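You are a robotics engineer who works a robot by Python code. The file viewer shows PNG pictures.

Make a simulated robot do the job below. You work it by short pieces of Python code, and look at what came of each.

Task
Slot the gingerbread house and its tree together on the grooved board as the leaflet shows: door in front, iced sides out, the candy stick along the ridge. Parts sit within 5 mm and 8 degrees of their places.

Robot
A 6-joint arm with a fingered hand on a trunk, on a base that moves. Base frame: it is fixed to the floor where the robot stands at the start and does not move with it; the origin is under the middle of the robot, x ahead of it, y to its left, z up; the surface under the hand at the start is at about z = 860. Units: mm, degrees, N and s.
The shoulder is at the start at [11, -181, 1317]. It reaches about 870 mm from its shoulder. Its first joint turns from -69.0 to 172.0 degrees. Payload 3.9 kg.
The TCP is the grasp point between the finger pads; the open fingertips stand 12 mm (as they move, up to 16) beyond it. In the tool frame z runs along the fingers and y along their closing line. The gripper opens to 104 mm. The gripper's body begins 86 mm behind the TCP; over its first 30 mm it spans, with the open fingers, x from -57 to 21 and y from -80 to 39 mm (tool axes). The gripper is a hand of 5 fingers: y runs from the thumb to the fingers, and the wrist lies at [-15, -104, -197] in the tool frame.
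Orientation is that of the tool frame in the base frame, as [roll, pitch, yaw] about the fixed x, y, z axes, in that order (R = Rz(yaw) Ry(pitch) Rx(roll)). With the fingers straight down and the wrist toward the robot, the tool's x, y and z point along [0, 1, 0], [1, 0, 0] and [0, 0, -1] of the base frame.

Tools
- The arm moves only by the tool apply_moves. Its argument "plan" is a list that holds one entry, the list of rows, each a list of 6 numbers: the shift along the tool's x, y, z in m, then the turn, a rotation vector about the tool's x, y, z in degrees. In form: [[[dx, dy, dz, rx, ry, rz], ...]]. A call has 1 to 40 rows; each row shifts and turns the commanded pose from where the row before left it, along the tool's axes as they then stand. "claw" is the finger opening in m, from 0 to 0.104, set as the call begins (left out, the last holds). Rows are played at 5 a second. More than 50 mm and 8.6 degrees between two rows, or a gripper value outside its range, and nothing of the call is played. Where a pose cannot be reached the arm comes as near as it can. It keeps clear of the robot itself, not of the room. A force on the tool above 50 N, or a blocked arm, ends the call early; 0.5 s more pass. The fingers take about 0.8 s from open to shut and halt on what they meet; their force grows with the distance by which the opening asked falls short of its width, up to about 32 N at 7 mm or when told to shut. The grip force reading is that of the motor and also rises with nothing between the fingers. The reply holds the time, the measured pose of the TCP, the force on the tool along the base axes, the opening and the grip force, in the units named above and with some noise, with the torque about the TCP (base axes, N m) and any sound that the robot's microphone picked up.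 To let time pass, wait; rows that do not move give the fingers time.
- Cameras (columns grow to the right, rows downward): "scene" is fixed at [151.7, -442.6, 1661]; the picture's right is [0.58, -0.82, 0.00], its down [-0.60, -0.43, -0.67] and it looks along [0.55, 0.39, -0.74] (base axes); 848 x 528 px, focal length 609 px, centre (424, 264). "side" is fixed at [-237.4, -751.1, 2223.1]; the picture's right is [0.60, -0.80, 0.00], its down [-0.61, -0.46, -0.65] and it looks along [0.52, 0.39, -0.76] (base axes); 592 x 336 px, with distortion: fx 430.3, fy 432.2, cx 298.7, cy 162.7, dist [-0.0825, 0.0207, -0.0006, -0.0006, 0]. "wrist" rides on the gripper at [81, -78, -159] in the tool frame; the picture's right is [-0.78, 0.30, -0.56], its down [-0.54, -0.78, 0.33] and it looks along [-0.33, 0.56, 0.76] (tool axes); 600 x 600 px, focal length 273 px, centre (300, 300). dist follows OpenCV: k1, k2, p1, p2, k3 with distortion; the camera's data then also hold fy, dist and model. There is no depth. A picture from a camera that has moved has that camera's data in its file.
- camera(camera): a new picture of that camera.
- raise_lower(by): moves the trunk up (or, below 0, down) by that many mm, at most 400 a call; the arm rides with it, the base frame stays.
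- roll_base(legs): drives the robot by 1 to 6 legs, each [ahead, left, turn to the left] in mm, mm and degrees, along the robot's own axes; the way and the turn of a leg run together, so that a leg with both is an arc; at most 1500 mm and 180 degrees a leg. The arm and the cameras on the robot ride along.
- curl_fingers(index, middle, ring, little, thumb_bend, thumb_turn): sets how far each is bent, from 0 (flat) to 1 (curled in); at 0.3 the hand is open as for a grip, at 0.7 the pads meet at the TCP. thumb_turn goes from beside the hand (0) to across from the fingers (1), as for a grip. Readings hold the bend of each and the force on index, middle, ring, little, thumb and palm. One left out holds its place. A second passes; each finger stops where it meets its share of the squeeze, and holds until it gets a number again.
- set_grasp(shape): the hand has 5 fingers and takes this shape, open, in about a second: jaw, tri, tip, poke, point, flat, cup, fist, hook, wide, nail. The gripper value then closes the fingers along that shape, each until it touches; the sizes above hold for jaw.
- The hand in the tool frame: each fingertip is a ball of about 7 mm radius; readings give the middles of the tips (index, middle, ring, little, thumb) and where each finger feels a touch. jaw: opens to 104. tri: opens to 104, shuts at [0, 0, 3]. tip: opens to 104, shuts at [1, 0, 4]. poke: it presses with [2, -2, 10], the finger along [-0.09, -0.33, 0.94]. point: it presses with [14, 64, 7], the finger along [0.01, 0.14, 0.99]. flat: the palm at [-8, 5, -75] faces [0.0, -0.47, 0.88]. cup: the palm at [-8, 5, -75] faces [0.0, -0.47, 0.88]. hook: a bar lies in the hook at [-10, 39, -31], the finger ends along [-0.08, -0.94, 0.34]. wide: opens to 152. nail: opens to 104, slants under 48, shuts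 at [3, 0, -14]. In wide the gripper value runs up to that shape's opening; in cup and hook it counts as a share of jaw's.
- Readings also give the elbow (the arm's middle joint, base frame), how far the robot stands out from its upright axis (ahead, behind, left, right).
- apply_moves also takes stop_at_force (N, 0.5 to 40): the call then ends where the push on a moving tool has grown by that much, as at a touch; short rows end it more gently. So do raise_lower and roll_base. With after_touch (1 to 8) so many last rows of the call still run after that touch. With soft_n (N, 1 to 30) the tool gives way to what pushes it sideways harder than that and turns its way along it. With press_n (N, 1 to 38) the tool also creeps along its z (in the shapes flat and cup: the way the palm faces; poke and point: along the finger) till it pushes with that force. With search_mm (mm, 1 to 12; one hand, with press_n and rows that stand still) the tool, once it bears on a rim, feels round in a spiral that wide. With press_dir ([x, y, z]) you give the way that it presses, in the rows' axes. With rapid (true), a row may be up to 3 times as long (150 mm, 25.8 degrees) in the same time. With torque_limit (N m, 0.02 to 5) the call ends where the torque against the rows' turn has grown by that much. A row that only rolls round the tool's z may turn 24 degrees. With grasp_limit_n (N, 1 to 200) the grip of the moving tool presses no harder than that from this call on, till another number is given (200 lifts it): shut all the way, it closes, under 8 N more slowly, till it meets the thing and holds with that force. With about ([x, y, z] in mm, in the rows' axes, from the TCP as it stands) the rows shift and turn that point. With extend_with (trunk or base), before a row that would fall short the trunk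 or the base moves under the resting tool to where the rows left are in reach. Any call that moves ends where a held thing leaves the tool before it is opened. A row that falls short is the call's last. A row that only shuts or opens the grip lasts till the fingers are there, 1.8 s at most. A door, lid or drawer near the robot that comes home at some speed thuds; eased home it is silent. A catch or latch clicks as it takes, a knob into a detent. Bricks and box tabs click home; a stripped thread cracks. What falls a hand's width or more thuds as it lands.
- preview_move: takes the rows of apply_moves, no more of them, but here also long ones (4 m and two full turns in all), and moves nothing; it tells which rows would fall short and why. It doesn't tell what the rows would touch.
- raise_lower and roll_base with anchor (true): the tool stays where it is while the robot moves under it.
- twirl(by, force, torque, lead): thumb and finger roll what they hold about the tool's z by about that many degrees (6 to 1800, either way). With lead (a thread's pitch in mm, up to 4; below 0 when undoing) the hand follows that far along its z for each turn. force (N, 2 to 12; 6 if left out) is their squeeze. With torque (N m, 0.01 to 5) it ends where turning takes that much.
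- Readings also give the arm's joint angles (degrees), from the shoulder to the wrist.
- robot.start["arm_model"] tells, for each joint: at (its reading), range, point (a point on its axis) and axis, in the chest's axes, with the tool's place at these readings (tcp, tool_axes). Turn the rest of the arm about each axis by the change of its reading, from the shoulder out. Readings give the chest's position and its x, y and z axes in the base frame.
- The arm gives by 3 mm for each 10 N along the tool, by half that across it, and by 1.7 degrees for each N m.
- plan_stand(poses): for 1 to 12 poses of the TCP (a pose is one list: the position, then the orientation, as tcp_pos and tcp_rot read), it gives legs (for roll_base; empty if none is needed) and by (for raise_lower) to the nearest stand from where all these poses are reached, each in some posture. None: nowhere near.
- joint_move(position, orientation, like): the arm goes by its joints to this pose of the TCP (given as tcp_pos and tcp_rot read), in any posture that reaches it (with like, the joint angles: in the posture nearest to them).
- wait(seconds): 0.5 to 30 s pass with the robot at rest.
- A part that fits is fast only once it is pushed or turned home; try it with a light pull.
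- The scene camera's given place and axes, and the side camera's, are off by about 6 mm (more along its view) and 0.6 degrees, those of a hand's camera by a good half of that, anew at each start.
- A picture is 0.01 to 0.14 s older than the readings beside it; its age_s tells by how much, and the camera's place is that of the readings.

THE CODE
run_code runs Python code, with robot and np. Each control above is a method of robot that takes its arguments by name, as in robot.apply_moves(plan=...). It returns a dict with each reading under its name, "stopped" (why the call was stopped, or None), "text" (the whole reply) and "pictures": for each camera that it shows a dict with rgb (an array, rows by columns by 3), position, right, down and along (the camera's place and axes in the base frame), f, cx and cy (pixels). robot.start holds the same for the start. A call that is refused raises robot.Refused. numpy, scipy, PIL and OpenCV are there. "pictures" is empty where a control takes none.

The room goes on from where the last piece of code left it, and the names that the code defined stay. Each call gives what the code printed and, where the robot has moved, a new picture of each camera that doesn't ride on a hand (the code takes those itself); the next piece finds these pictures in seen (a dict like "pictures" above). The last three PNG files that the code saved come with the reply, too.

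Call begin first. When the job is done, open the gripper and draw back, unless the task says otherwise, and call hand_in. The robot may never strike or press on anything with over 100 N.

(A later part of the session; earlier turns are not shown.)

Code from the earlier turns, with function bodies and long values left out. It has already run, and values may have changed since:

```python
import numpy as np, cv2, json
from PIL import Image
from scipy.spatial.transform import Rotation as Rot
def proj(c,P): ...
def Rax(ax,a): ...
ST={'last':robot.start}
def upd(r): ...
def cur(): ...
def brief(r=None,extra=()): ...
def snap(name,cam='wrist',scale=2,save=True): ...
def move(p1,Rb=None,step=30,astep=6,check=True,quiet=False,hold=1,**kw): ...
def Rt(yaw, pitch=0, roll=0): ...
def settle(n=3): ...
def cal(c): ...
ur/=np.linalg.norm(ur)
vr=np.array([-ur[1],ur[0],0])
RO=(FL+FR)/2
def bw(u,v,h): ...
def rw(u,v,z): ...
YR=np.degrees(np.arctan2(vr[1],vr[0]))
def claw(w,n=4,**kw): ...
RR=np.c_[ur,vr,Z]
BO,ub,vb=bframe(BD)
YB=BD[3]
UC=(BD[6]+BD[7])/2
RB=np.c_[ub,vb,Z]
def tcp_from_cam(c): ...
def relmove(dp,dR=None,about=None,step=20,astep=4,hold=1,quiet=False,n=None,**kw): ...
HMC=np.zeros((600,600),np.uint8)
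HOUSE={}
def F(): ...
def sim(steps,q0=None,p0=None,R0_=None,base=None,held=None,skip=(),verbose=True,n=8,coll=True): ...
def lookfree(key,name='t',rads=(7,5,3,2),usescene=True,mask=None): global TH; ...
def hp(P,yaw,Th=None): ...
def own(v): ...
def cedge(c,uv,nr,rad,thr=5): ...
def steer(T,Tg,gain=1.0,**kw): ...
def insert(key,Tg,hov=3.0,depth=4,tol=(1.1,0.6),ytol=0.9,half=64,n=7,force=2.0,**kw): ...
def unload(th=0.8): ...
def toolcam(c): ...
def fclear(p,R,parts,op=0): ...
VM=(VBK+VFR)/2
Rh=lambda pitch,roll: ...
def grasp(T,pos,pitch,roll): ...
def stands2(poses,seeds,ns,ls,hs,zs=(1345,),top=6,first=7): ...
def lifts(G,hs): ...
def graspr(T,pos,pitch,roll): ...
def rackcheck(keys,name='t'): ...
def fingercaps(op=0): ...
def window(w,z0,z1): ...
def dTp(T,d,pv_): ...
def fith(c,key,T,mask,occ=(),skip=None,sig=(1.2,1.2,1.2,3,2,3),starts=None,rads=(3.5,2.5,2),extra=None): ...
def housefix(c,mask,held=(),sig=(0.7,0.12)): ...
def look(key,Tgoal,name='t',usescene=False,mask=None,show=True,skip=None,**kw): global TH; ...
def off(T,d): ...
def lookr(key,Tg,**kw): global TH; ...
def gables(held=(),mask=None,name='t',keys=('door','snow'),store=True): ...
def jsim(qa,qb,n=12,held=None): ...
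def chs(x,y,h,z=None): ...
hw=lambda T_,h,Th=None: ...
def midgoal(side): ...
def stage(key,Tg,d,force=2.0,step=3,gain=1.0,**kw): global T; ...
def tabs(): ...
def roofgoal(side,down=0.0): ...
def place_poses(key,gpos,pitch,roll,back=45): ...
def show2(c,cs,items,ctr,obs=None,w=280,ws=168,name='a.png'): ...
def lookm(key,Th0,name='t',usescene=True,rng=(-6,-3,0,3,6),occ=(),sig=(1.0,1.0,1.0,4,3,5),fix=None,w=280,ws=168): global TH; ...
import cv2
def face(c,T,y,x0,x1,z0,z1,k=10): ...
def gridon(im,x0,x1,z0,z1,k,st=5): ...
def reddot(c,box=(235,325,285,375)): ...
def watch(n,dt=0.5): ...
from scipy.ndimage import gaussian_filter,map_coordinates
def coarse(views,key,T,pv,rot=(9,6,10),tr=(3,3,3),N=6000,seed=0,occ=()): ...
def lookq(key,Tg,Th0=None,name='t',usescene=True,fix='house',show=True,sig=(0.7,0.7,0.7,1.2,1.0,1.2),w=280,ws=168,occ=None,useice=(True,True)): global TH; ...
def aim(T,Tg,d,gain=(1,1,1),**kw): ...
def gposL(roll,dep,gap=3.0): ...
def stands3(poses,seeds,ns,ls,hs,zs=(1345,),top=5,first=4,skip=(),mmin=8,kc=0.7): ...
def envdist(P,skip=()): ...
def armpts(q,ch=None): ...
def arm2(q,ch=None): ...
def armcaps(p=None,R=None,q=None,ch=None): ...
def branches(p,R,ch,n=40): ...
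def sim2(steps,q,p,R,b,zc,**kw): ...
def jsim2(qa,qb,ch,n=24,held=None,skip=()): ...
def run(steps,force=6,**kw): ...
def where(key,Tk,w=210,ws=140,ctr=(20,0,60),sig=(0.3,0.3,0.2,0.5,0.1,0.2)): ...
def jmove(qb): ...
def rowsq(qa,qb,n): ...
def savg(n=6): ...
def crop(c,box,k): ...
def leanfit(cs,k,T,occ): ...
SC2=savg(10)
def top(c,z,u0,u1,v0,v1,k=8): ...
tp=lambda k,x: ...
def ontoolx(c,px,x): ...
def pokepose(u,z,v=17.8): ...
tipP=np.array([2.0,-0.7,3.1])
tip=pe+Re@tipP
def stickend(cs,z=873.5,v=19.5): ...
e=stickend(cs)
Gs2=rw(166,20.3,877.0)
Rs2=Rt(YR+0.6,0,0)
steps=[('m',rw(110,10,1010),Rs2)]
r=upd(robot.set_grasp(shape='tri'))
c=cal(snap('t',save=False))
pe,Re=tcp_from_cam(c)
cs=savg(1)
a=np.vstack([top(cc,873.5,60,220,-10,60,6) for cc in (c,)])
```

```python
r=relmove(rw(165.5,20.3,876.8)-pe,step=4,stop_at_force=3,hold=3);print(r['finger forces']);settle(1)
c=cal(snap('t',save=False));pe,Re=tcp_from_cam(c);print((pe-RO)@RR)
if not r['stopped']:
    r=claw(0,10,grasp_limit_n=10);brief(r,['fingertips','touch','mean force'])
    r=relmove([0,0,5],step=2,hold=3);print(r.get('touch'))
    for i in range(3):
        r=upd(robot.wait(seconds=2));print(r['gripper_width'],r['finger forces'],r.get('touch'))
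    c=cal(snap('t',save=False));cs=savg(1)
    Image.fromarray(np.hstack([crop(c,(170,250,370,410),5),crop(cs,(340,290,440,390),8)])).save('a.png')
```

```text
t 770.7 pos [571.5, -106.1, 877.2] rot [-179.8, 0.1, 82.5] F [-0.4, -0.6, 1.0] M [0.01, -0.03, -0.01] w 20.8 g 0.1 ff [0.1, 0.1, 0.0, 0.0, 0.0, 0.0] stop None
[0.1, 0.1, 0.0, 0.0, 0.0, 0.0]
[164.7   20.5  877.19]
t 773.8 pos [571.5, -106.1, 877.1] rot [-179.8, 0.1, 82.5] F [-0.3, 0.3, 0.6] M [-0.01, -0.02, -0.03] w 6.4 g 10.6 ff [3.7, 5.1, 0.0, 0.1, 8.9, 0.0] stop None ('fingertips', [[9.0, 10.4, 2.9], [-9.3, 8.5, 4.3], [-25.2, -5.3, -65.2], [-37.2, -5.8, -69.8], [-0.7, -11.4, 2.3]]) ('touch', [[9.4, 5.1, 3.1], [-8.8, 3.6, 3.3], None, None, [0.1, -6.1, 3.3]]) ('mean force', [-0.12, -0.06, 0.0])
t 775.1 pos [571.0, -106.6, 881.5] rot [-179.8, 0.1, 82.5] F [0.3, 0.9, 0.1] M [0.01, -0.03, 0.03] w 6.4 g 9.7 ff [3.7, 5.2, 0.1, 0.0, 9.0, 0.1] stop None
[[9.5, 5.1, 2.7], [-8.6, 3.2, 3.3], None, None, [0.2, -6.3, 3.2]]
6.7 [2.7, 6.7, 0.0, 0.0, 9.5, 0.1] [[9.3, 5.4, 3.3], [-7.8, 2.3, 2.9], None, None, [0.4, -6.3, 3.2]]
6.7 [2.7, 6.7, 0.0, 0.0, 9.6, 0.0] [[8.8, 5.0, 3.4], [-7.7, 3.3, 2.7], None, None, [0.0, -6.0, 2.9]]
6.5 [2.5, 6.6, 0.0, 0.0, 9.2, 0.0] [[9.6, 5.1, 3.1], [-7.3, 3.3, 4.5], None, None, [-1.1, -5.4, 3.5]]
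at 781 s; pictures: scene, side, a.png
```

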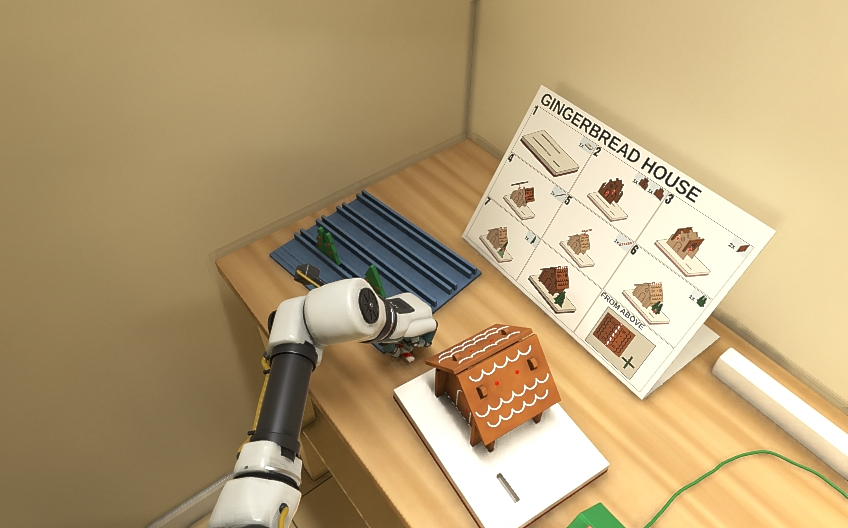

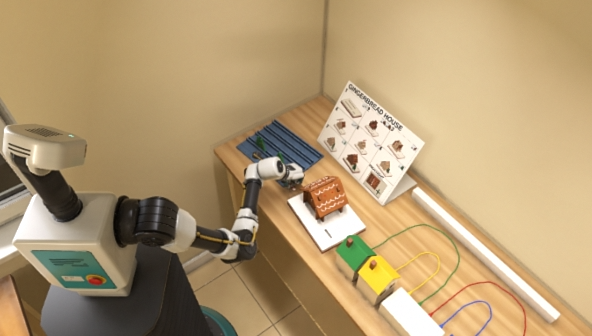

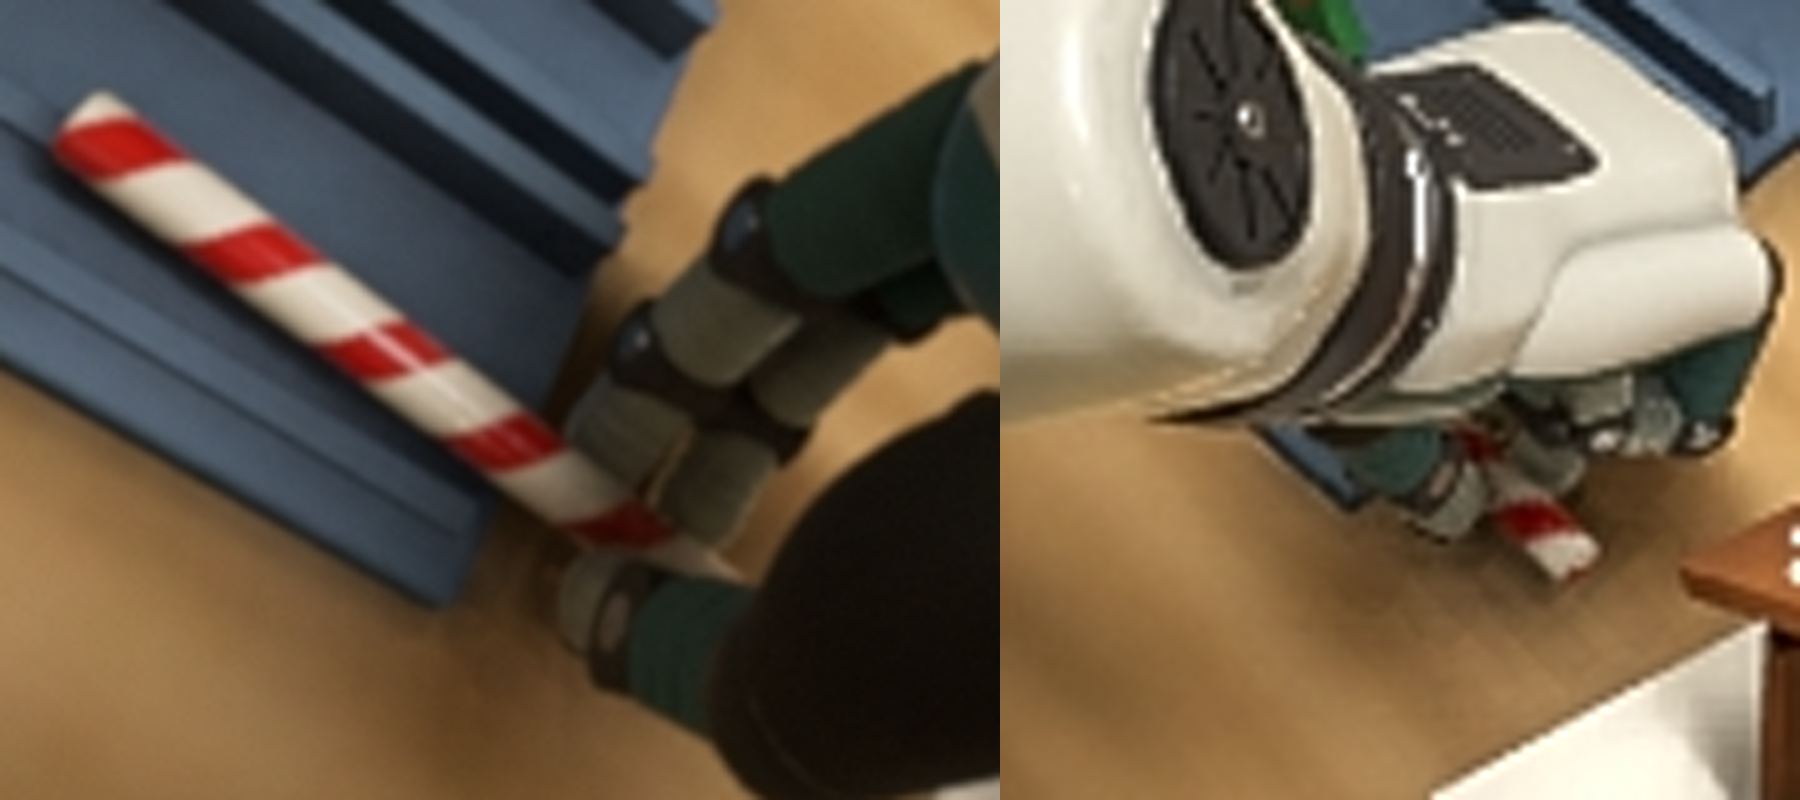

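```python
p,R=cur();r=move(p+[0,0,170],R,step=15,stop_at_force=4)
RID=bw(UC,VM-0.5,127.2);Rp=Rt(YB+90,0,0);Gp=RID-Rp@[31.7,0,3.2]
for bq in ((-91,-26,30),(-66,-85,30),(-119,4,38),(-100,-30,35)):
    print(bq);sim([('b',*bq,'tr'),('m',np.array([590,-170,1060.]),Rt(25,0,0)),('m',Gp+[0,0,45],Rp),('m',Gp,Rp)],n=10)
print(fclear(Gp,Rp,HOUSE,4),fclear(Gp,Rp,HOUSE,14))
```

```text
t 788.4 pos [571.1, -104.5, 1052.4] rot [-179.8, 0.0, 82.5] F [-0.5, 0.9, -1.0] M [-0.04, -0.01, 0.04] w 7.3 g 10.1 ff [3.4, 5.6, 0.0, 0.0, 9.0, 0.0] stop None ('joint angles', [18.1, 40.8, 0.0, 100.0, 14.8, -90.8, 45.7])
(-91, -26, 30)
b [ 578. -228. 1052.] q [18, 40, 100, 14, -90, 45] margin 24 clear (39.4, 'roofLH', 3)
m [ 590. -170. 1060.] q [22, 43, 96, 39, -80, 8] margin 27 clear (43.7, 'roofLH', 3)
m [ 597. -278. 1058.] q [34, 55, 65, 76, -87, -54] margin 27 clear (38.9, 'roofRH', 0)
m [ 597. -278. 1013.] q [33, 52, 60, 75, -84, -58] margin 27 clear (-4.4, 'roofLH', 2)
(-66, -85, 30)
b [ 603. -287. 1052.] q [18, 40, 100, 14, -90, 45] margin 24 clear (31.5, 'roofRH', 3)
m [ 590. -170. 1060.] q [24, 32, 101, 28, -87, 10] margin 26 clear (32.4, 'roofRH', 3)
m [ 597. -278. 1058.] q [25, 55, 81, 77, -83, -41] margin 30 clear (38.9, 'roofRH', 0)
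m [ 597. -278. 1013.] q [23, 52, 78, 75, -80, -45] margin 32 clear (-4.4, 'roofLH', 2)
(-119, 4, 38)
b [ 571. -103. 1052.] q [18, 40, 100, 14, -90, 45] margin 24 clear (115.4, 'doorH', 3)
m [ 590. -170. 1060.] q [-1, 73, 95, 60, -55, 21] margin 28 clear (77.3, 'doorH', 0)
m [ 597. -278. 1058.] q [29, 67, 52, 87, -84, -62] margin 31 clear (38.9, 'roofRH', 0)
m [ 597. -278. 1013.] q [30, 63, 46, 84, -81, -68] margin 31 clear (-4.4, 'roofLH', 2)
(-100, -30, 35)
b [ 584. -173. 1052.] q [18, 40, 100, 14, -90, 45] margin 24 clear (72.5, 'doorH', 0)
m [ 590. -170. 1060.] q [13, 55, 98, 46, -72, 16] margin 27 clear (72.8, 'doorH', 0)
m [ 597. -278. 1058.] q [24, 65, 66, 87, -81, -53] margin 34 clear (38.9, 'roofRH', 0)
m [ 597. -278. 1013.] q [23, 61, 62, 85, -78, -57] margin 34 clear (-4.4, 'roofLH', 2)
(-5.2, 'roofL', 1) (-1.7, 'roofL', 1)
at 788 s; pictures: scene, side
```

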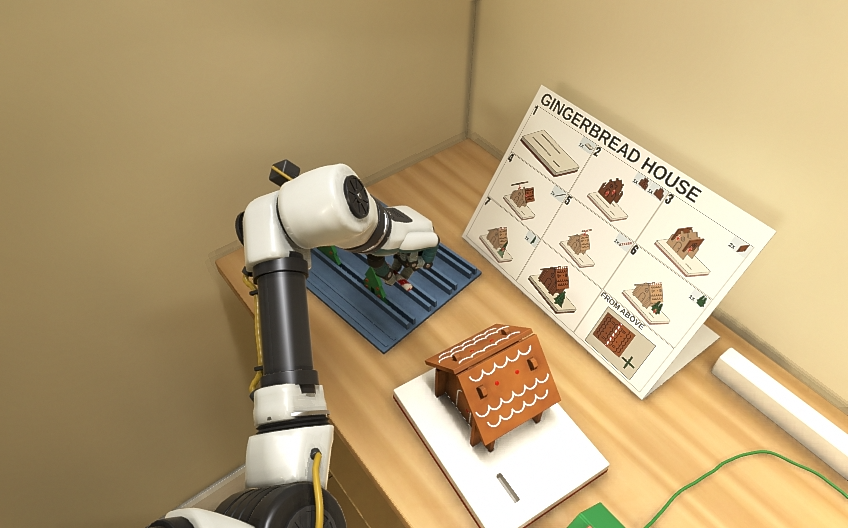

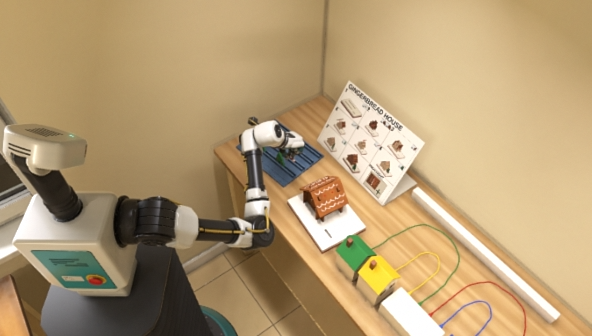

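```python
run([('b',-100,-30,35,'tr'),('m',np.array([590,-170,1060.]),Rt(25,0,0)),('m',Gp+[0,0,45],Rp)],force=5,astep=4);settle(1)
def topb(c,h,k=7,u0=-40,u1=40,v0=-85,v1=85):
    # picture x along v (front to back), picture y along -u (left up)
    T_=(bw(UC,VM,h),np.c_[vb,[0,0,-1],-ub]);return gridon(face(c,T_,0,v0,v1,u0,u1,k),v0,v1,u0,u1,k,10)
c=cal(snap('t',save=False));c,d=housefix(c,HMC);cs=savg(1);pe,Re=tcp_from_cam(c);g=(pe+Re@[0,-0.8,3.2]-bw(UC,VM,0))@RB;print(d,'grip point',g,ST['last'].get('touch'))
Image.fromarray(np.vstack([topb(cc,g[2]) for cc in (c,cs)])).save('a.png')
```

```text
t 790.2 pos [583.1, -171.6, 1052.4] rot [-179.8, 0.1, 79.6] F [0.2, -0.2, -0.2] M [-0.02, -0.02, 0.02] w 7.3 g 10.3 ff [3.4, 5.6, 0.0, 0.1, 9.0, 0.0] stop None ('robot x, y, heading', [-98.8, -31.9, 35.0]) ('joint angles', [18.0, 40.7, 0.0, 100.0, 14.7, -90.8, 45.7]) ('elbow', [223.6, -291.8, 1113.7])
t 792.5 pos [590.2, -171.4, 1059.0] rot [179.6, -0.1, 114.8] F [-0.2, -0.2, -1.0] M [0.02, 0.02, 0.0] w 6.9 g 9.7 ff [3.3, 5.0, 0.1, 0.0, 8.5, 0.1] stop None ('joint angles', [12.1, 56.4, 0.0, 99.7, 46.8, -71.7, 18.6])
t 797.9 pos [598.9, -277.8, 1060.2] rot [-179.6, -0.2, 157.6] F [0.4, 0.8, -0.4] M [0.01, -0.03, -0.04] w 7.0 g 10.3 ff [3.7, 5.0, 0.0, 0.0, 8.9, 0.0] stop None ('joint angles', [23.6, 66.0, 0.0, 68.8, 88.1, -80.9, -51.5])
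[-0.15 -0.43 -0.31 -0.05 -0.08  0.01] grip point [  0.13  30.82 174.21] [[9.4, 3.9, 3.7], [-9.1, 2.5, 3.2], None, None, [-1.4, -7.5, 2.7]]
at 798 s; pictures: scene, side, a.png
```

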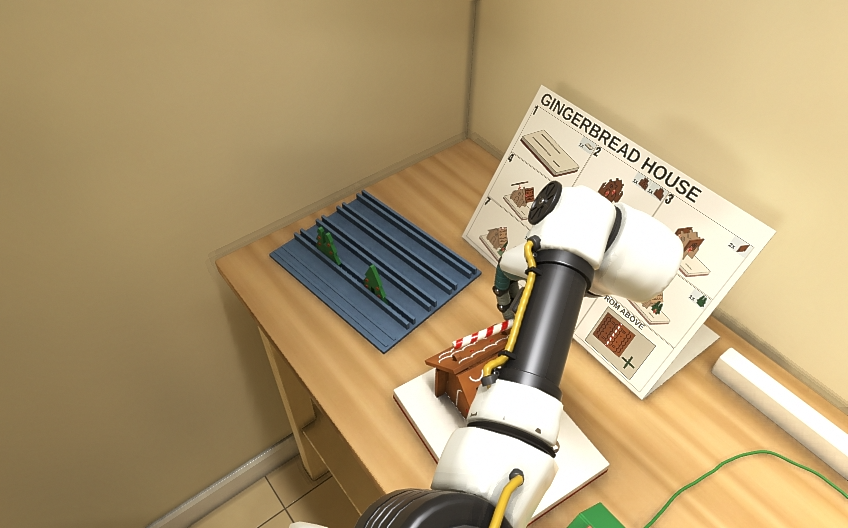

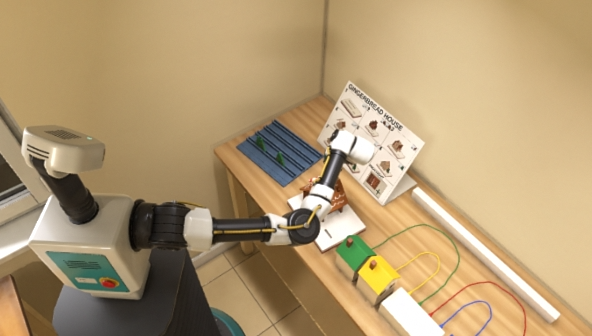

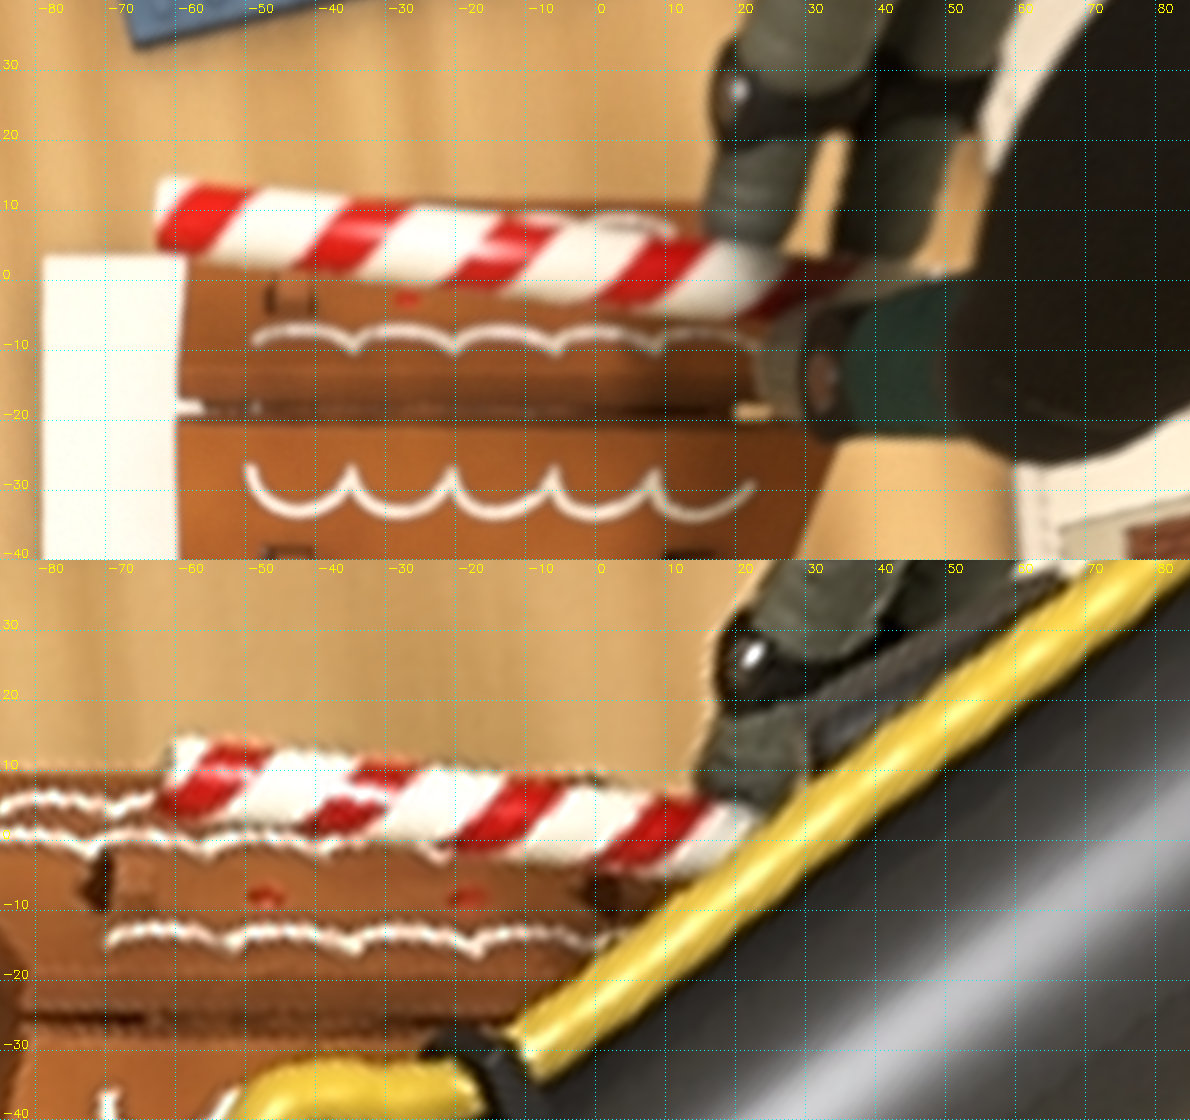

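```python
def stickline(c,h):
    k=4;T_=(bw(UC,VM,h),np.c_[vb,[0,0,-1],-ub]);a=face(c,T_,0,-75,18,-25,25,k).astype(float)
    red=(a[...,0]>2.6*a[...,1])&(a[...,0]>110)&(a[...,1]<1.45*a[...,2]+8)
    n,lab,st,ce=cv2.connectedComponentsWithStats(red.astype(np.uint8));P=np.array([(-75+x/k,-(25-y/k)) for (x,y),s in zip(ce[1:],st[1:]) if s[4]>45*k*k]);P=P[np.argsort(P[:,0])]
    return P,np.polyfit(P[:,0],P[:,1],1)
P,l=stickline(c,g[2]);print(P,l,np.degrees(np.arctan(l[0])))
gp_=bw(UC+np.polyval(l,31),VM+31,g[2]);ang=np.degrees(np.arctan(l[0]))-0.6
r=relmove(bw(UC+0.2,VM+30.7,141)-gp_,Rax('z',ang),about=gp_,step=6,astep=1.5,stop_at_force=3);settle(1)
c=cal(snap('t',save=False));c,d=housefix(c,HMC);cs=savg(1);pe,Re=tcp_from_cam(c);g=(pe+Re@[0,-0.8,3.2]-bw(UC,VM,0))@RB;print(d,'grip point',g)
P,l=stickline(c,g[2]);print(P,l,np.degrees(np.arctan(l[0])))
Image.fromarray(np.vstack([topb(cc,g[2]) for cc in (c,cs)])).save('a.png')
```

```text
[[-56.58  -8.62]
 [-35.26  -5.9 ]
 [  8.52  -1.39]] [ 0.11 -2.25] 6.271508230511444
t 800.1 pos [596.2, -276.3, 1026.2] rot [-179.6, -0.4, 163.3] F [0.0, 1.3, -0.6] M [-0.02, 0.0, -0.05] w 7.0 g 10.2 ff [3.7, 5.0, 0.1, 0.0, 8.7, 0.1] stop None
[ 0.56 -0.99 -0.18 -0.11 -0.03  0.06] grip point [ -0.43  29.89 140.06]
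[[-57.82  -1.  ]
 [-36.79   0.18]
 [  7.45   0.29]] [0.02 0.32] 0.973523626707647
at 801 s; pictures: scene, side, a.png
```

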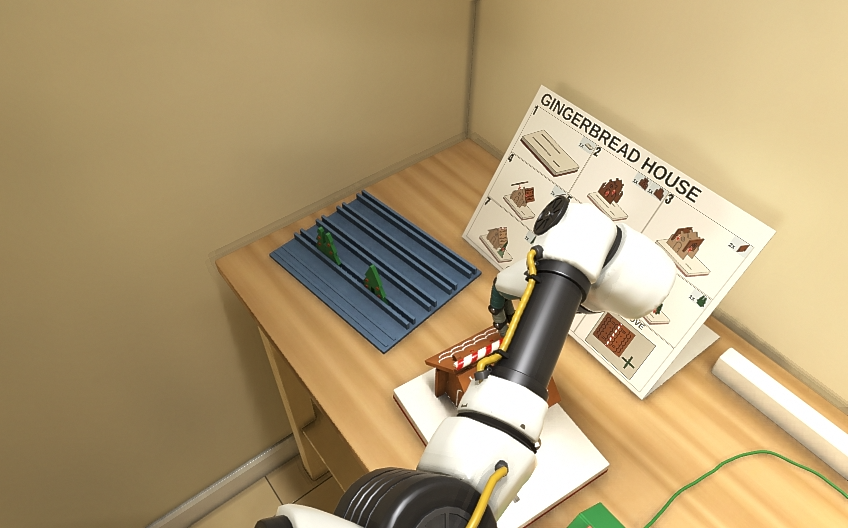

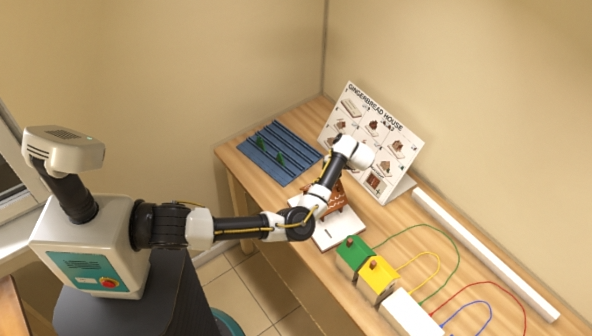

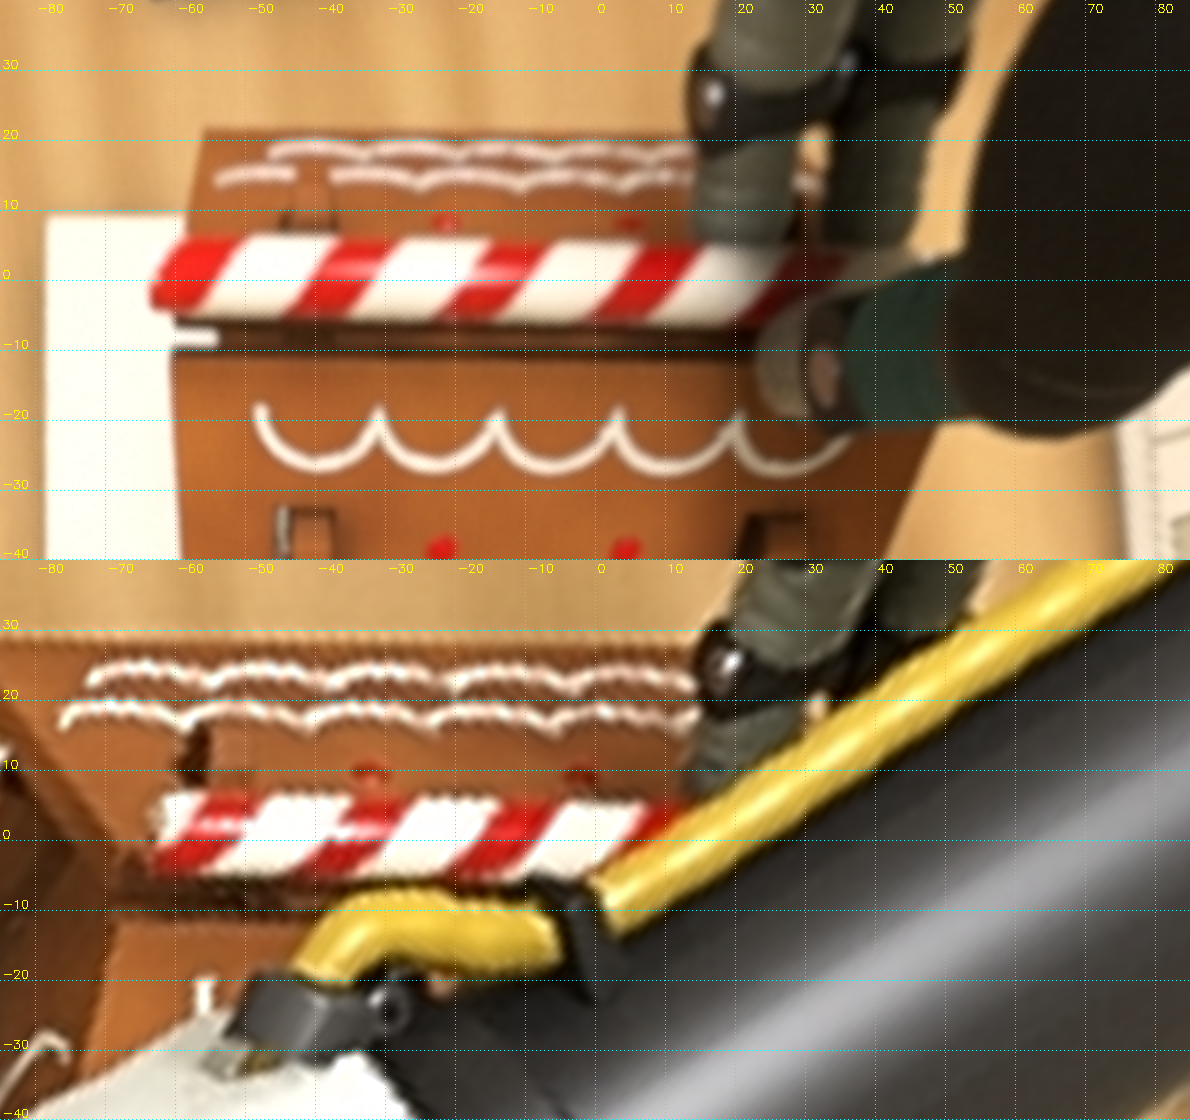

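```python
r=relmove(vb*0.8-ub*0.3+[0,0,-6.5],step=2,stop_at_force=2.8,hold=2)
for i in range(9):
    r=relmove([0,0,-1],step=1,quiet=True,hold=3);f_=np.array(r['mean force']);print(i,r['tcp_pos'][2],f_@RB,r['finger forces'])
    if f_[2]>0.9: break
c=cal(snap('t',save=False));c,d=housefix(c,HMC);cs=savg(1);pe,Re=tcp_from_cam(c);g=(pe+Re@[0,-0.8,3.2]-bw(UC,VM,0))@RB;print(d,'grip point',g,r.get('touch'))
P,l=stickline(c,g[2]);print(P,l,np.degrees(np.arctan(l[0])))
Image.fromarray(np.vstack([topb(cc,g[2]) for cc in (c,cs)])).save('a.png')
```

```text
t 802.0 pos [598.9, -277.7, 1019.6] rot [-179.6, -0.4, 163.2] F [-0.6, -0.1, 0.2] M [0.01, -0.05, -0.01] w 7.0 g 10.1 ff [3.7, 4.9, 0.1, 0.1, 8.7, 0.0] stop None
0 1019.4 [-0.45 -0.08  0.27] [3.6, 5.7, 0.0, 0.1, 8.9, 0.0]
1 1017.1 [-0.32  0.03  0.77] [3.6, 6.6, 0.0, 0.1, 8.9, 0.0]
2 1017.1 [-0.8  -0.11  1.39] [3.7, 6.7, 0.2, 0.1, 8.9, 0.0]
[ 0.4  -0.72  0.3  -0.15  0.01 -0.06] grip point [ -1.22  31.76 132.33] [[7.7, 4.0, 3.0], [-8.8, 2.5, 4.8], None, None, [-1.3, -6.5, 3.0]]
[[-55.39   0.61]
 [-34.05   0.73]
 [  9.94  -0.03]] [-0.01  0.15] -0.6213685187468702
at 805 s; pictures: scene, side, a.png
```

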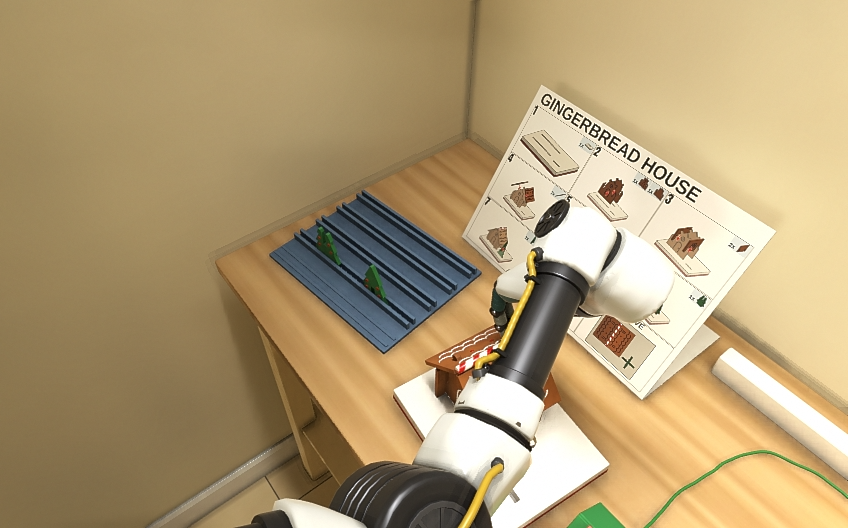

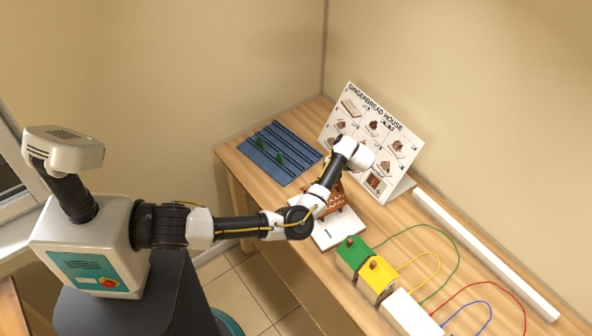

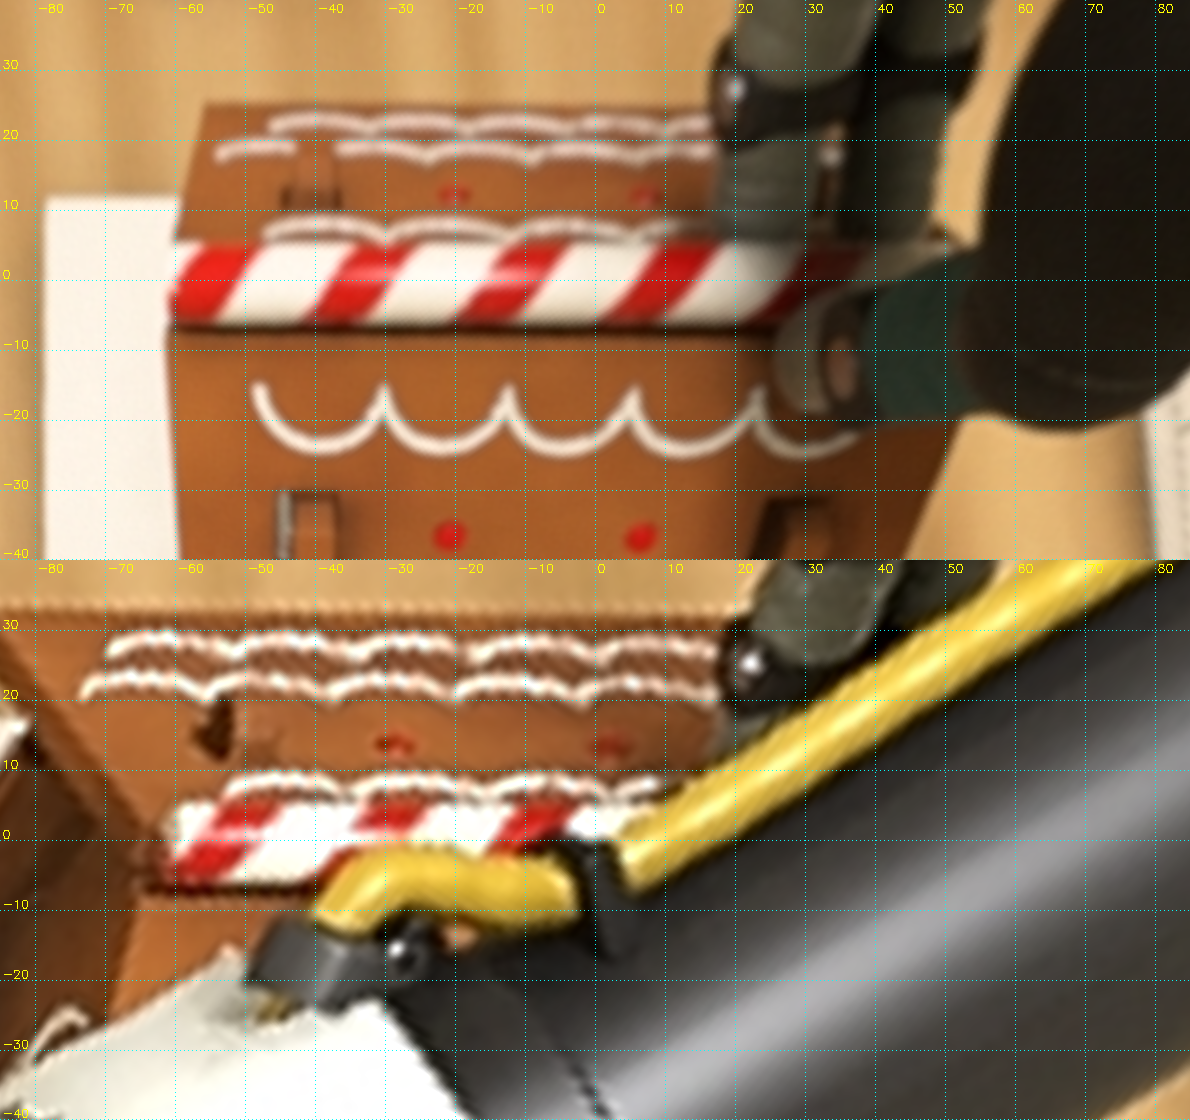

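```python
r=claw(0,4,grasp_limit_n=3);print(r['gripper_width'],r['finger forces'],r['mean force'])
gp_=pe+Re@[0,-0.8,3.2]
r=relmove(-ub*0.6-vb*1.0,Rot.from_rotvec(np.radians(1.8)*ub).as_matrix(),about=gp_,quiet=True,hold=3);print(r['mean force'],r['finger forces'])
for i in range(4):
    r=relmove([0,0,-0.8],step=1,quiet=True,hold=3);f_=np.array(r['mean force']);print(i,r['tcp_pos'][2],f_@RB,r['finger forces'],r['gripper_width'])
    if f_[2]>1.2: break
c=cal(snap('t',save=False));c,d=housefix(c,HMC);cs=savg(1);pe,Re=tcp_from_cam(c);g=(pe+Re@[0,-0.8,3.2]-bw(UC,VM,0))@RB;print(d,'grip point',g,r.get('touch'))
Image.fromarray(np.vstack([topb(cc,128.5) for cc in (c,cs)])).save('a.png')
```

```text
5.9 [1.0, 4.6, 0.0, 0.0, 3.4, 0.1] [0.48, 0.58, 1.49]
[0.31, 0.67, 0.95] [0.8, 3.1, 0.0, 0.1, 3.4, 0.0]
0 1018.5 [-0.21  0.3   0.44] [0.9, 2.6, 0.1, 0.1, 3.4, 0.1] 6.8
1 1018.1 [-0.37 -0.01  1.57] [0.8, 3.5, 0.0, 0.1, 3.8, 0.0] 6.8
[ 1.82  0.4   0.06 -0.03 -0.33  0.32] grip point [ -1.54  32.54 131.02] [[9.3, 3.5, 2.3], [-7.5, 3.4, 7.0], None, None, [-0.6, -7.4, 5.6]]
at 809 s; pictures: scene, side, a.png
```

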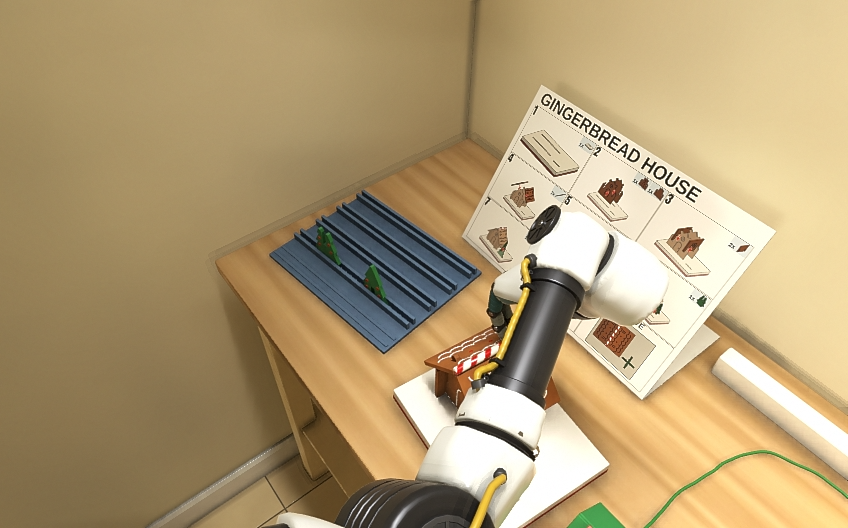

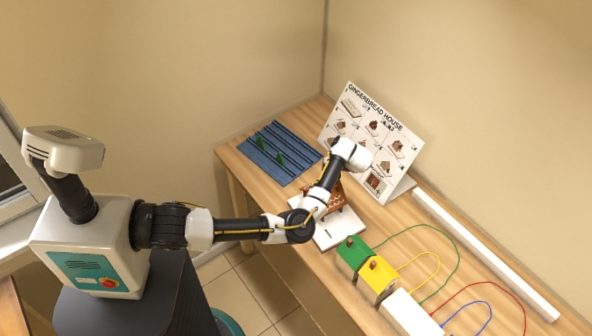

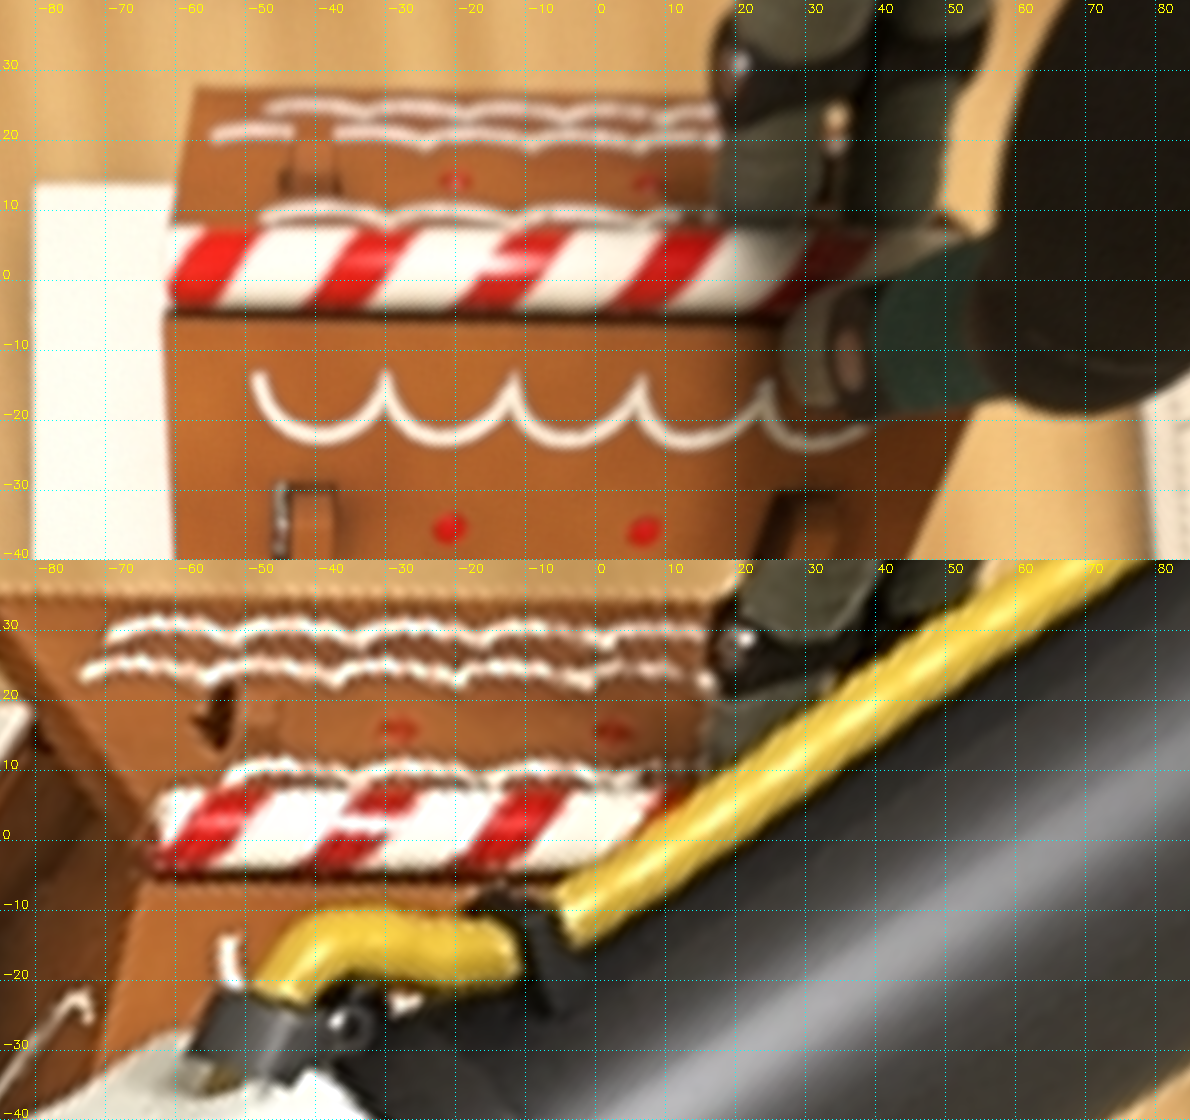

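```python
for w in (11,15,19):
    r=claw(w,4);print(r['gripper_width'],r['finger forces'],r.get('touch'))
r=relmove([0,0,12],step=3,stop_at_force=3,quiet=True)
r=relmove([0,0,38],step=10,stop_at_force=3);settle(1)
c=cal(snap('w'));c,d=housefix(c,HMC);cs=savg(1)
Image.fromarray(np.vstack([topb(cc,128) for cc in (c,cs)])).save('a.png')
```

```text
9.7 [0.1, 0.0, 0.1, 0.1, 0.3, 0.1] None
13.5 [0.0, 0.1, 0.0, 0.1, 0.0, 0.0] None
17.0 [0.1, 0.1, 0.0, 0.1, 0.0, 0.0] None
t 815.9 pos [595.7, -275.3, 1065.9] rot [-179.5, 1.3, 163.4] F [0.9, 0.9, -0.3] M [0.05, -0.02, 0.01] w 17.0 g 0.0 ff [0.0, 0.1, 0.0, 0.0, 0.1, 0.0] stop None
at 816 s; pictures: scene, side, w.png, a.png
```

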